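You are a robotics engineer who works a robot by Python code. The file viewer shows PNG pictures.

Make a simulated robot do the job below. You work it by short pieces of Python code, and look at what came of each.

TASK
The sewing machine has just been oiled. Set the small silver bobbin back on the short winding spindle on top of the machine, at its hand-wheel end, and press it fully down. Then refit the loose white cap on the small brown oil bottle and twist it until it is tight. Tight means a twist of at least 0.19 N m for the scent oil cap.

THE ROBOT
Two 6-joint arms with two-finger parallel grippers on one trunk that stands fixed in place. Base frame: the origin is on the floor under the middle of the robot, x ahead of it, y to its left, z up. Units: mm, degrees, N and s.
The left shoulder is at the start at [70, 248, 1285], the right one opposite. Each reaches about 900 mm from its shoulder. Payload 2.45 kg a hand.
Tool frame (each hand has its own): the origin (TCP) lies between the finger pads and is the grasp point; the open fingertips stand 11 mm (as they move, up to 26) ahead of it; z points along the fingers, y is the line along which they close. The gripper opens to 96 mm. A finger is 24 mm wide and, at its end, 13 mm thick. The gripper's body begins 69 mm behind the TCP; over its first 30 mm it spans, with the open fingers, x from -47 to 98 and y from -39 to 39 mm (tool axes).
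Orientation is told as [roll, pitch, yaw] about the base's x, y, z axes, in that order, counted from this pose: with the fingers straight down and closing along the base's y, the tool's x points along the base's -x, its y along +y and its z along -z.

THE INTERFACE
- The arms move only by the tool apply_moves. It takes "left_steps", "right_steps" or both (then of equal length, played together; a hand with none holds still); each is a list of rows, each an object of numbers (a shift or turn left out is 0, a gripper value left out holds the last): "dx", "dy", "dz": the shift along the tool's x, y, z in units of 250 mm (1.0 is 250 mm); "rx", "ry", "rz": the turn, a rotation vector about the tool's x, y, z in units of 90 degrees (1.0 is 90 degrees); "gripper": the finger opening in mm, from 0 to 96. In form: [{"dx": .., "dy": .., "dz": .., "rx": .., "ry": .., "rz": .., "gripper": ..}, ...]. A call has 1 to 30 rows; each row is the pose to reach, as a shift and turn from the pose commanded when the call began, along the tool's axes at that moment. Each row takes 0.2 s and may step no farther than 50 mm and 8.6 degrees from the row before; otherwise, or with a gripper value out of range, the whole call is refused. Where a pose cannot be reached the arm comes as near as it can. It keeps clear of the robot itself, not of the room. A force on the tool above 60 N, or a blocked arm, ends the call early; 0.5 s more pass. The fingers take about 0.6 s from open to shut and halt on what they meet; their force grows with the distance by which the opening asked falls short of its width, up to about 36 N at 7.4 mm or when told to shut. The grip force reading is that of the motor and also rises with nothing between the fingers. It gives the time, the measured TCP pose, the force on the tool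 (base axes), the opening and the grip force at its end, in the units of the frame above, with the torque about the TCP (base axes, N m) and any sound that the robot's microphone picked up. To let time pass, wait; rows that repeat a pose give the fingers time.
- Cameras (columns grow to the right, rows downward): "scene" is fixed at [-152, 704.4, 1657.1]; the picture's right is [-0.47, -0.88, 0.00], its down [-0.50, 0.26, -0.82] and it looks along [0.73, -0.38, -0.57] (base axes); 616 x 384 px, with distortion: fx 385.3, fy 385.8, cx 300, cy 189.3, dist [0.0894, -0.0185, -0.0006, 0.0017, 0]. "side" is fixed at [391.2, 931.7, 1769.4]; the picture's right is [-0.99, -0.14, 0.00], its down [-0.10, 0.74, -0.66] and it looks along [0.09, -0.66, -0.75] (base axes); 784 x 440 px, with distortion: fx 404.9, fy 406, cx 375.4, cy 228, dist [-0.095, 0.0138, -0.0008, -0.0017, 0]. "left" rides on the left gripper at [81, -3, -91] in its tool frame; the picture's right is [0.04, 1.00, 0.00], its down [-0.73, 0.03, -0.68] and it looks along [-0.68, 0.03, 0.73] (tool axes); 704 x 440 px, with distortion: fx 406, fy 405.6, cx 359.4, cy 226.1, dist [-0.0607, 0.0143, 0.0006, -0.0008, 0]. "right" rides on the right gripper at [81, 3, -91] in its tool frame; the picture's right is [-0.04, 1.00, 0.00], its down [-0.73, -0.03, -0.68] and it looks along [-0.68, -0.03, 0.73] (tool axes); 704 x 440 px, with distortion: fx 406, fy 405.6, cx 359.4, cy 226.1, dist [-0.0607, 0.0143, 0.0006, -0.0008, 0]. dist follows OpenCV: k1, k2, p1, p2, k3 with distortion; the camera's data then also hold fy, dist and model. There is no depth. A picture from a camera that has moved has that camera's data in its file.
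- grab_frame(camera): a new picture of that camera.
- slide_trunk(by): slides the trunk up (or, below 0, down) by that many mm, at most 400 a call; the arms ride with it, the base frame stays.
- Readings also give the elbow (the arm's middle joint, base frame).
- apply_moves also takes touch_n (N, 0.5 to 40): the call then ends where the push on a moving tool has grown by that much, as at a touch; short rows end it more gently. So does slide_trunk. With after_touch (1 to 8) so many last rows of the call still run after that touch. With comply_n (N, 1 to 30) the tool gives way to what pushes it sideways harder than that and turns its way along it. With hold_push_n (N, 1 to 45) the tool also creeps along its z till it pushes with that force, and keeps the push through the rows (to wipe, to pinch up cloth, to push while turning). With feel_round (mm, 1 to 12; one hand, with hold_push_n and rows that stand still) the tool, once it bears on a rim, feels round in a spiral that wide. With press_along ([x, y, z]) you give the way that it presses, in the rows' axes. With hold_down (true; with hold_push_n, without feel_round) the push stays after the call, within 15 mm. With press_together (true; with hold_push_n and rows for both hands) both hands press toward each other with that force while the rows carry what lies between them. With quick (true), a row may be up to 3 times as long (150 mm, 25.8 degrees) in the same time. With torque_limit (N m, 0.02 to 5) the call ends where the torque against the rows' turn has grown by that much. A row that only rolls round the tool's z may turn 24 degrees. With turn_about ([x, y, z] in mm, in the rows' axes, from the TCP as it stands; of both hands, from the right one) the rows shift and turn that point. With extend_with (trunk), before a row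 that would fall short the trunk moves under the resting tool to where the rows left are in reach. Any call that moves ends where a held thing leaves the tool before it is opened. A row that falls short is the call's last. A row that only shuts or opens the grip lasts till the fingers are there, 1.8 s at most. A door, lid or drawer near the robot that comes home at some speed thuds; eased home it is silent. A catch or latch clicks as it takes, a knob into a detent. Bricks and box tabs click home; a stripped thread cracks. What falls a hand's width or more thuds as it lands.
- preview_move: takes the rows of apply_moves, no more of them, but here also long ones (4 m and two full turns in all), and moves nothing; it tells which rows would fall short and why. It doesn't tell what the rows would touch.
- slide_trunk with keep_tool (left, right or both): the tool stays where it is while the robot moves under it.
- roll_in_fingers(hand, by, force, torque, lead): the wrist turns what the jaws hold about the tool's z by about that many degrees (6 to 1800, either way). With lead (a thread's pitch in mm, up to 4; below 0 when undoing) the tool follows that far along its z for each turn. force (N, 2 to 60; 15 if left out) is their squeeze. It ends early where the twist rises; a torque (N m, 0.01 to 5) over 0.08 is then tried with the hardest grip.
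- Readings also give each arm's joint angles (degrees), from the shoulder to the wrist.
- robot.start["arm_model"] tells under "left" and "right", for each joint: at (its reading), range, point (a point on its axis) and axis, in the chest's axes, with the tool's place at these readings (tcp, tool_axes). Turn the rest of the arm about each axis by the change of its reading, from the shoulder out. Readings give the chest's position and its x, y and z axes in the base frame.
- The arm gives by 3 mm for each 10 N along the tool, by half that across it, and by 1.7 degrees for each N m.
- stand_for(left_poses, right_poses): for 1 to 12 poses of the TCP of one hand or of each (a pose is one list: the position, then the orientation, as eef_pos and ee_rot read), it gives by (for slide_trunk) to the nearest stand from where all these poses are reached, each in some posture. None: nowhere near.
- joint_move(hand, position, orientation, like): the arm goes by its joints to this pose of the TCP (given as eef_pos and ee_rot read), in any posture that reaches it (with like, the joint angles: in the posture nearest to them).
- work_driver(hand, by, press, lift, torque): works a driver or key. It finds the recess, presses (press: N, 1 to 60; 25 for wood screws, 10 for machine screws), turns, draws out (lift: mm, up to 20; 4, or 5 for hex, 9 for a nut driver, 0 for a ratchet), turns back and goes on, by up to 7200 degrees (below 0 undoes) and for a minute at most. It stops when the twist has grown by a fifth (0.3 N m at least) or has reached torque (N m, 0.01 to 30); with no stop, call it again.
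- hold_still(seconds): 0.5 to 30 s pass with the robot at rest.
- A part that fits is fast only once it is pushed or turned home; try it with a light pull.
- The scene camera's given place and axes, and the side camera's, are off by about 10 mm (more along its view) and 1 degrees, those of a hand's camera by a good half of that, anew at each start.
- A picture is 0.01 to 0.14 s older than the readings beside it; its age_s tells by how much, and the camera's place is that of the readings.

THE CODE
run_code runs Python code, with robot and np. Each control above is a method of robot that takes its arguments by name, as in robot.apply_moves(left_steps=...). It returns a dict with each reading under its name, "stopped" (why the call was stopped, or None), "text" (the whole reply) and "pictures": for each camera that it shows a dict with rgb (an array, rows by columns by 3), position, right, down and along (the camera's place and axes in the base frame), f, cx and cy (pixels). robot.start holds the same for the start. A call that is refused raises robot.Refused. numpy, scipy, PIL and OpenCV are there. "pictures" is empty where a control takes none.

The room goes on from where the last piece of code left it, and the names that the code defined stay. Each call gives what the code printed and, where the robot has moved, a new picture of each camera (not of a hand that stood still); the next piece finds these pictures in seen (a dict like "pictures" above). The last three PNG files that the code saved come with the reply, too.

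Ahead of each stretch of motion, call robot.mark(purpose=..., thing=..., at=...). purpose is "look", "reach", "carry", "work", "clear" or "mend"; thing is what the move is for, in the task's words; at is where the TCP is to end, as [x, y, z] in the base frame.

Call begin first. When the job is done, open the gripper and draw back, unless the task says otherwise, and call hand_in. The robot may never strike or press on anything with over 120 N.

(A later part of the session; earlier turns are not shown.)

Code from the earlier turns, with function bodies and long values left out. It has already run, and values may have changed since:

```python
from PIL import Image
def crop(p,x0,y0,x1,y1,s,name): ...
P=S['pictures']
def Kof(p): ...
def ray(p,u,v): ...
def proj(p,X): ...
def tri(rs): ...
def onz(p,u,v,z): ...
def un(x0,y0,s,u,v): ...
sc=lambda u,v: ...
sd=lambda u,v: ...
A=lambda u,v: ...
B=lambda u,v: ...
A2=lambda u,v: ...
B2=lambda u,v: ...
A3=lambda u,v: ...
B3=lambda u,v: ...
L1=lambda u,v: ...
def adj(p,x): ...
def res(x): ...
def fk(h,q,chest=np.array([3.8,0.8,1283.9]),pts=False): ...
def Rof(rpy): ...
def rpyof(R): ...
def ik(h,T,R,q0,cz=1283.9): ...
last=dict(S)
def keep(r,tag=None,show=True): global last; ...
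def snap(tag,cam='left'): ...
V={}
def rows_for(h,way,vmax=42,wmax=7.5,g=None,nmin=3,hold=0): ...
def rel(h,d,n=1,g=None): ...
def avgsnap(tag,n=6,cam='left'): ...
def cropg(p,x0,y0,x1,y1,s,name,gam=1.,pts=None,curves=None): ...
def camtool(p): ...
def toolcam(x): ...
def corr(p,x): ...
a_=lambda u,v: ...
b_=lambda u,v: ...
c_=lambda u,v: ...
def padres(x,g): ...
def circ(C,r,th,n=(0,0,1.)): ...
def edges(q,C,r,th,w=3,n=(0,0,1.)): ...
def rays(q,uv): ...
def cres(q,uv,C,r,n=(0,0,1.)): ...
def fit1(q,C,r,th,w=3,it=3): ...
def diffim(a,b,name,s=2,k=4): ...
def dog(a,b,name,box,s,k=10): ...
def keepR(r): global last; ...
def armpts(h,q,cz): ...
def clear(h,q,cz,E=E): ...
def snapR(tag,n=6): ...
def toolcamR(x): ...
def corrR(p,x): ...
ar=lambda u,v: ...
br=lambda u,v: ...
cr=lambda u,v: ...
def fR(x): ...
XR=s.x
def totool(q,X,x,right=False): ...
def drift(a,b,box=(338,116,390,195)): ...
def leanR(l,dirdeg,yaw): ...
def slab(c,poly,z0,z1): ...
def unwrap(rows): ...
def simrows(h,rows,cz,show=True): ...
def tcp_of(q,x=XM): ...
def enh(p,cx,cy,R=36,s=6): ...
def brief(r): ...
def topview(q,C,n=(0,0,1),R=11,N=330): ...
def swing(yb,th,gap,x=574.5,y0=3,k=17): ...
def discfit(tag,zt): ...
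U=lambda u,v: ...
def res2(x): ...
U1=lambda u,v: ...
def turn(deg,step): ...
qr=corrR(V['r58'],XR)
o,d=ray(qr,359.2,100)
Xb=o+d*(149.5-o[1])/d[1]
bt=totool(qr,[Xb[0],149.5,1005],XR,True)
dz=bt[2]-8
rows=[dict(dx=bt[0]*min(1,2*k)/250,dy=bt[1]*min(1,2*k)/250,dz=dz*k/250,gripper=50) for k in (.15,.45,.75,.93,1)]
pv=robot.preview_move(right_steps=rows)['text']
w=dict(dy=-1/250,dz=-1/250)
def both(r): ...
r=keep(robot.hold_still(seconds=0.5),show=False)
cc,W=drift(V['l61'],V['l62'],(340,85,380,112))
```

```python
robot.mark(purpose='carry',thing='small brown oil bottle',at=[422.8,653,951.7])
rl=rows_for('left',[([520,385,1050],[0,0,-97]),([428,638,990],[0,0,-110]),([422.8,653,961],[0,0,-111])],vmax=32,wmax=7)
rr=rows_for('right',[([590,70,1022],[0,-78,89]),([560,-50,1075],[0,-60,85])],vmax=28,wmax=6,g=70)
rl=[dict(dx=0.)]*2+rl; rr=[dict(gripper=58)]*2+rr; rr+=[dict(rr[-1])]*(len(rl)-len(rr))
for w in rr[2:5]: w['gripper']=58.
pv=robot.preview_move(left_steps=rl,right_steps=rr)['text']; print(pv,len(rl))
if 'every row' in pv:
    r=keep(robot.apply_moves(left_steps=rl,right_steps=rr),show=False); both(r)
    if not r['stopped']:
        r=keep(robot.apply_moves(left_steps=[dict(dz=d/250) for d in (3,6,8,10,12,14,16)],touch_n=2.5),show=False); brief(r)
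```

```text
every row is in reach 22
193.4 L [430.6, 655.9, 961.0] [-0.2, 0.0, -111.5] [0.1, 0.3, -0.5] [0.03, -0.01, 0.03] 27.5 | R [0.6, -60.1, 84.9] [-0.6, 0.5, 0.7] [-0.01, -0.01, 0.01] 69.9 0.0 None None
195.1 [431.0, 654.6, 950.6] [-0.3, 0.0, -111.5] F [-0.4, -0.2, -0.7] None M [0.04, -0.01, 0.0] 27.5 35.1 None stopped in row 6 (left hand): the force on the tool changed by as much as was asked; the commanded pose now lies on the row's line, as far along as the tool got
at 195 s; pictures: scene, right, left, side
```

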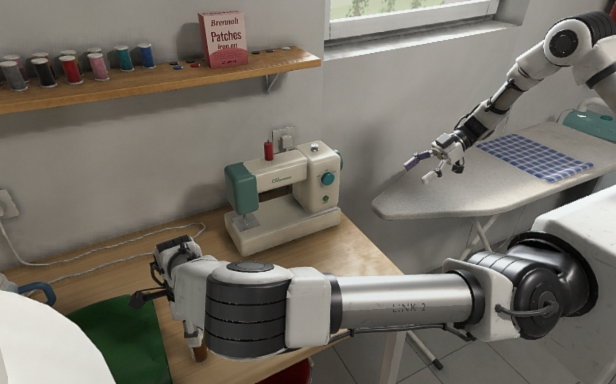

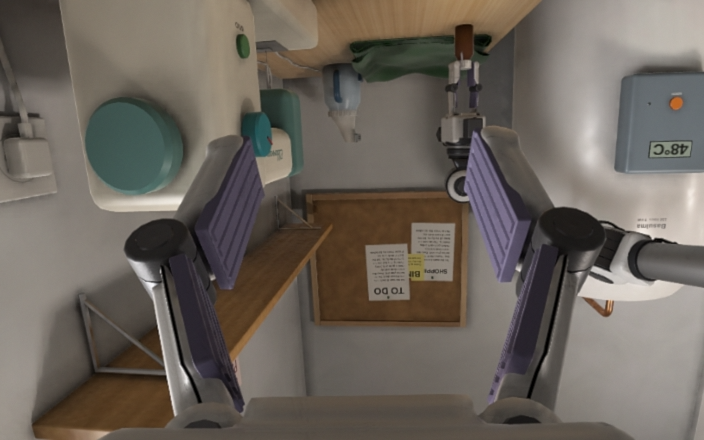

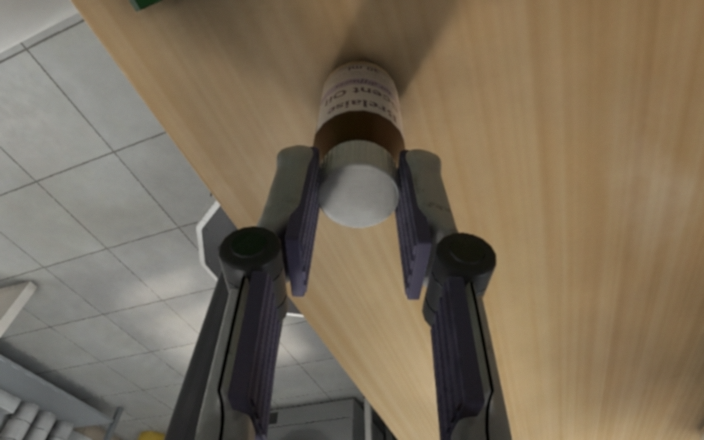

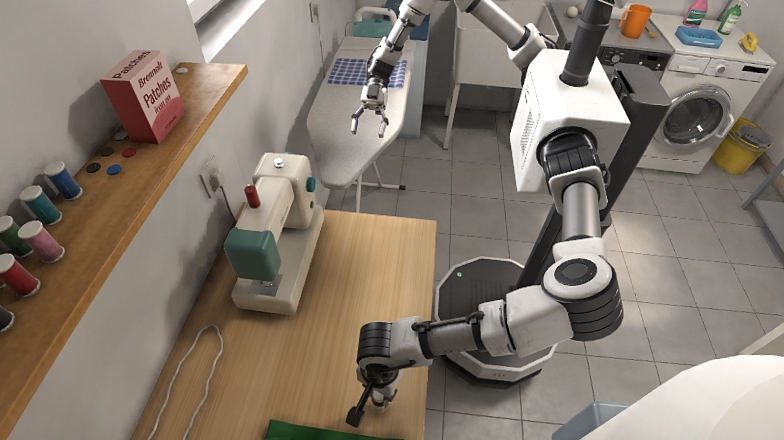

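```python
robot.mark(purpose='clear',thing='small brown oil bottle',at=[510,480,1080])
T=np.array(last['left_eef_pos'])
rows=[dict(gripper=60)]+rows_for('left',[(T+[1,-2,40],[0,0,-111]),([510,480,1080],[0,0,-85])],vmax=32,g=80)
pv=robot.preview_move(left_steps=rows)['text']; print(pv)
if 'every row' in pv: r=keep(robot.apply_moves(left_steps=rows),show=False); both(r)
sd2=avgsnap('send',6,'side'); sc2=avgsnap('cend',6,'scene')
def pair(a,b,box,s,name):
    x0,y0,x1,y1=box; Image.fromarray(np.hstack([np.array(Image.fromarray(p['rgb'][y0:y1,x0:x1]).resize(((x1-x0)*s,(y1-y0)*s),Image.BICUBIC)) for p in(a,b)])).save(name)
pair(P['side'],sd2,(360,375,405,420),14,'a.png'); pair(P['scene'],sc2,(255,130,350,215),7,'b.png')
diffim(sd2['rgb'],P['side']['rgb'],'c.png',s=2,k=2)
```

```text
every row is in reach
199.2 L [505.7, 478.9, 1080.5] [0.1, 0.0, -84.9] [-0.2, -0.7, 0.4] [0.02, 0.0, -0.04] 79.7 | R [0.6, -60.1, 84.9] [0.3, 0.5, 0.2] [0.01, 0.0, -0.03] 69.9 0.1 None None
at 199 s; pictures: scene, left, side, a.png, b.png, c.png
```

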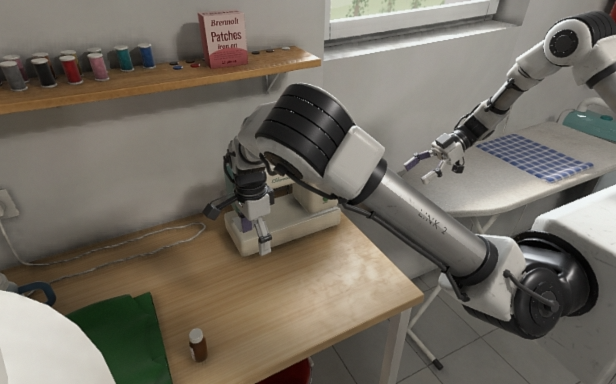

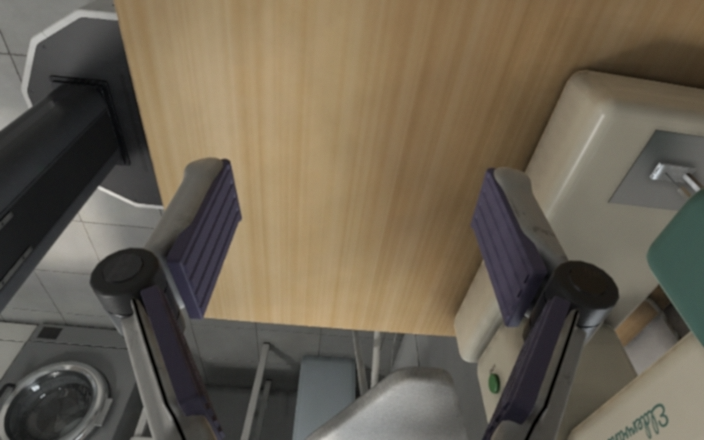

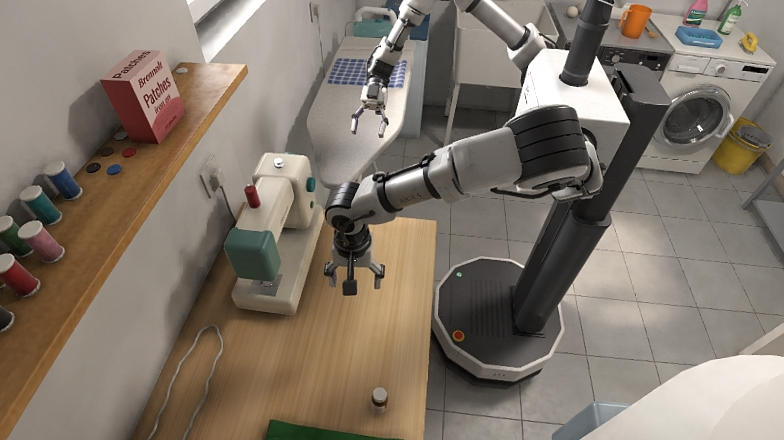

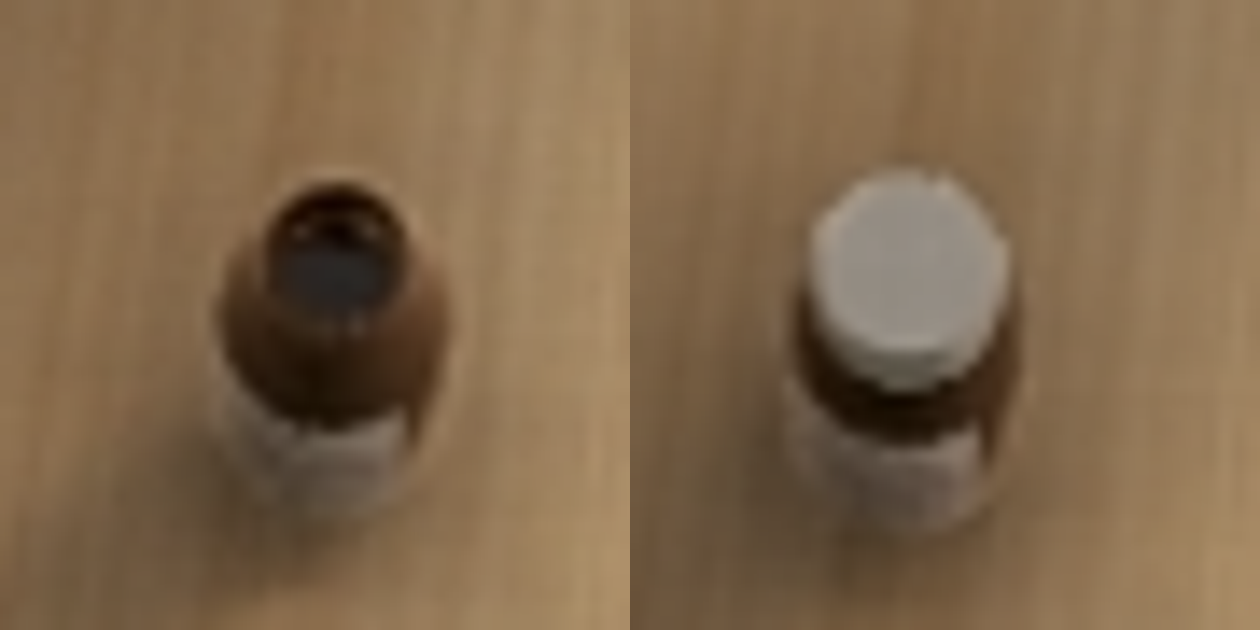

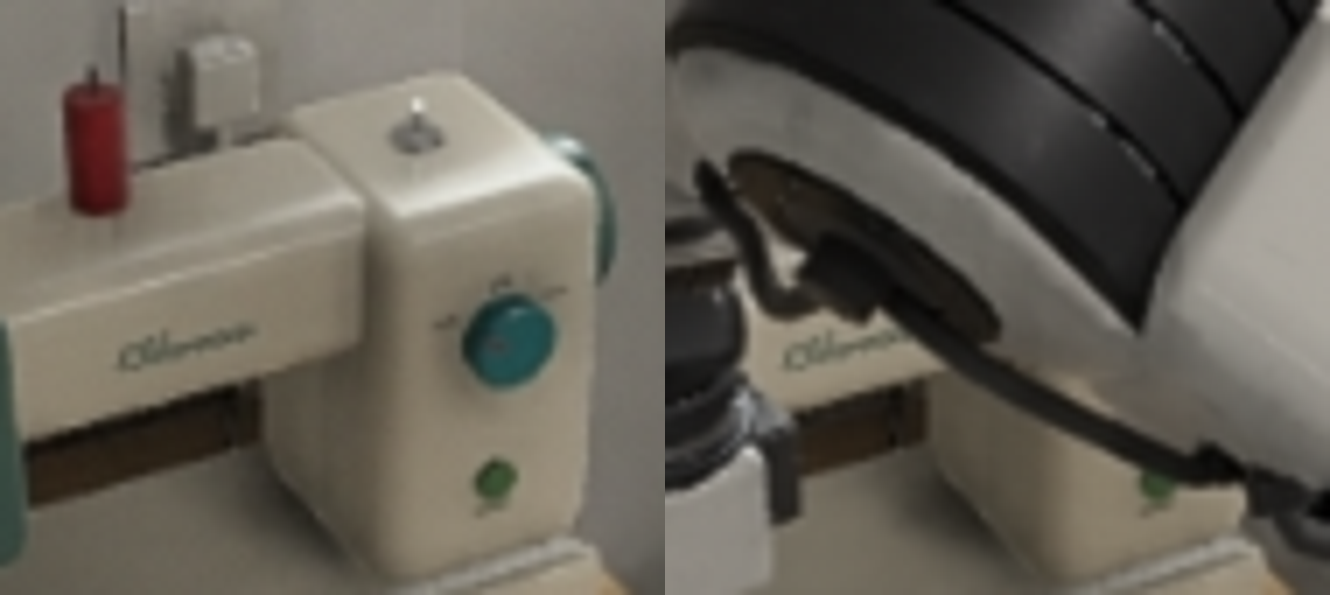

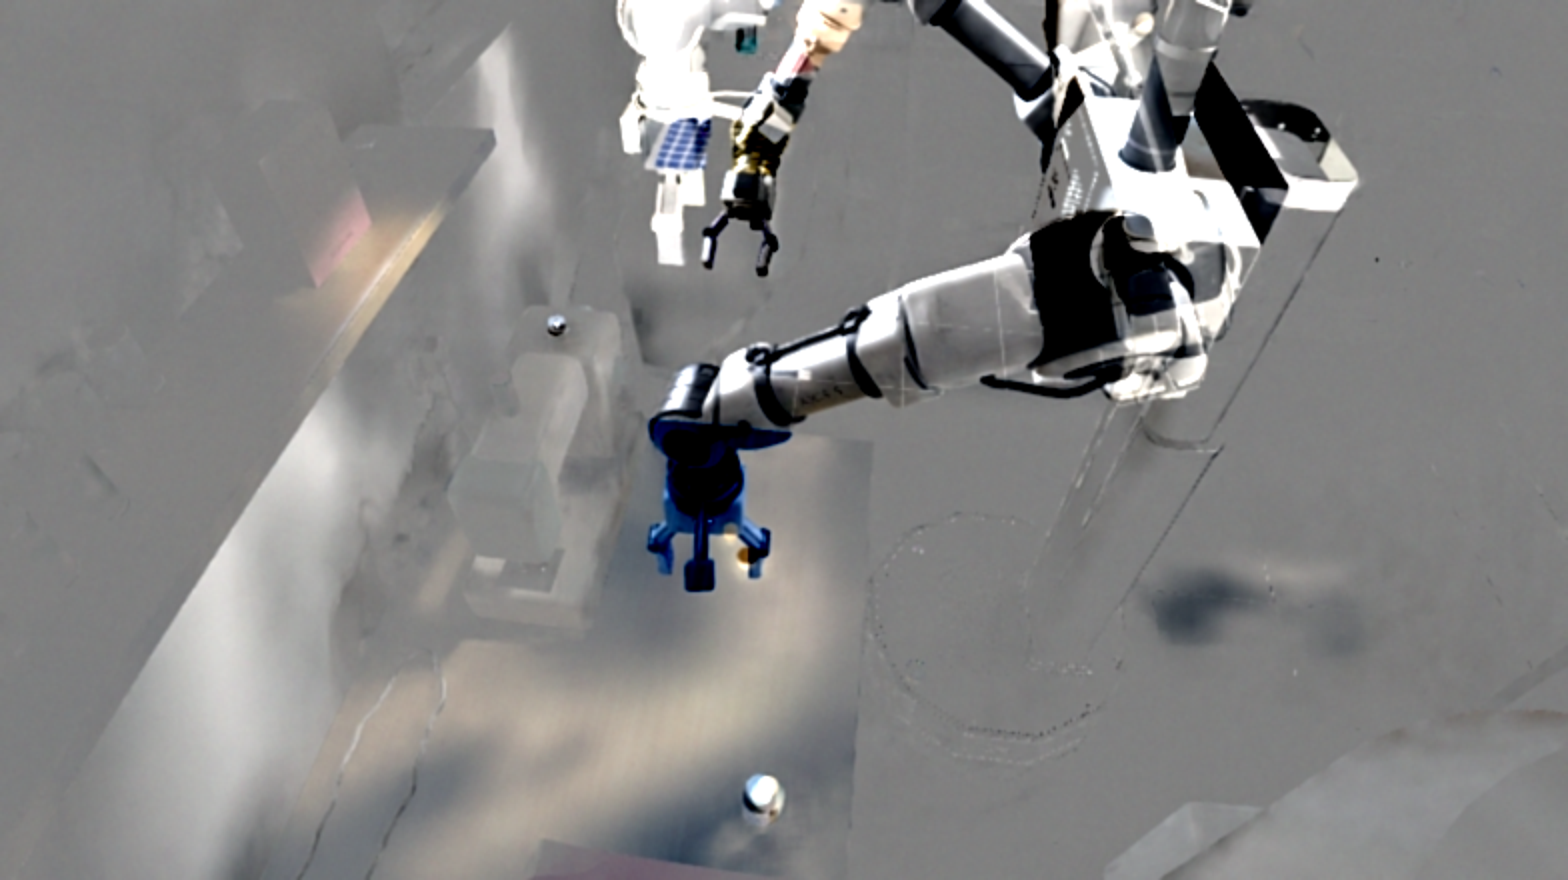

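Request:
hand_in()

```text
Handed in.
```

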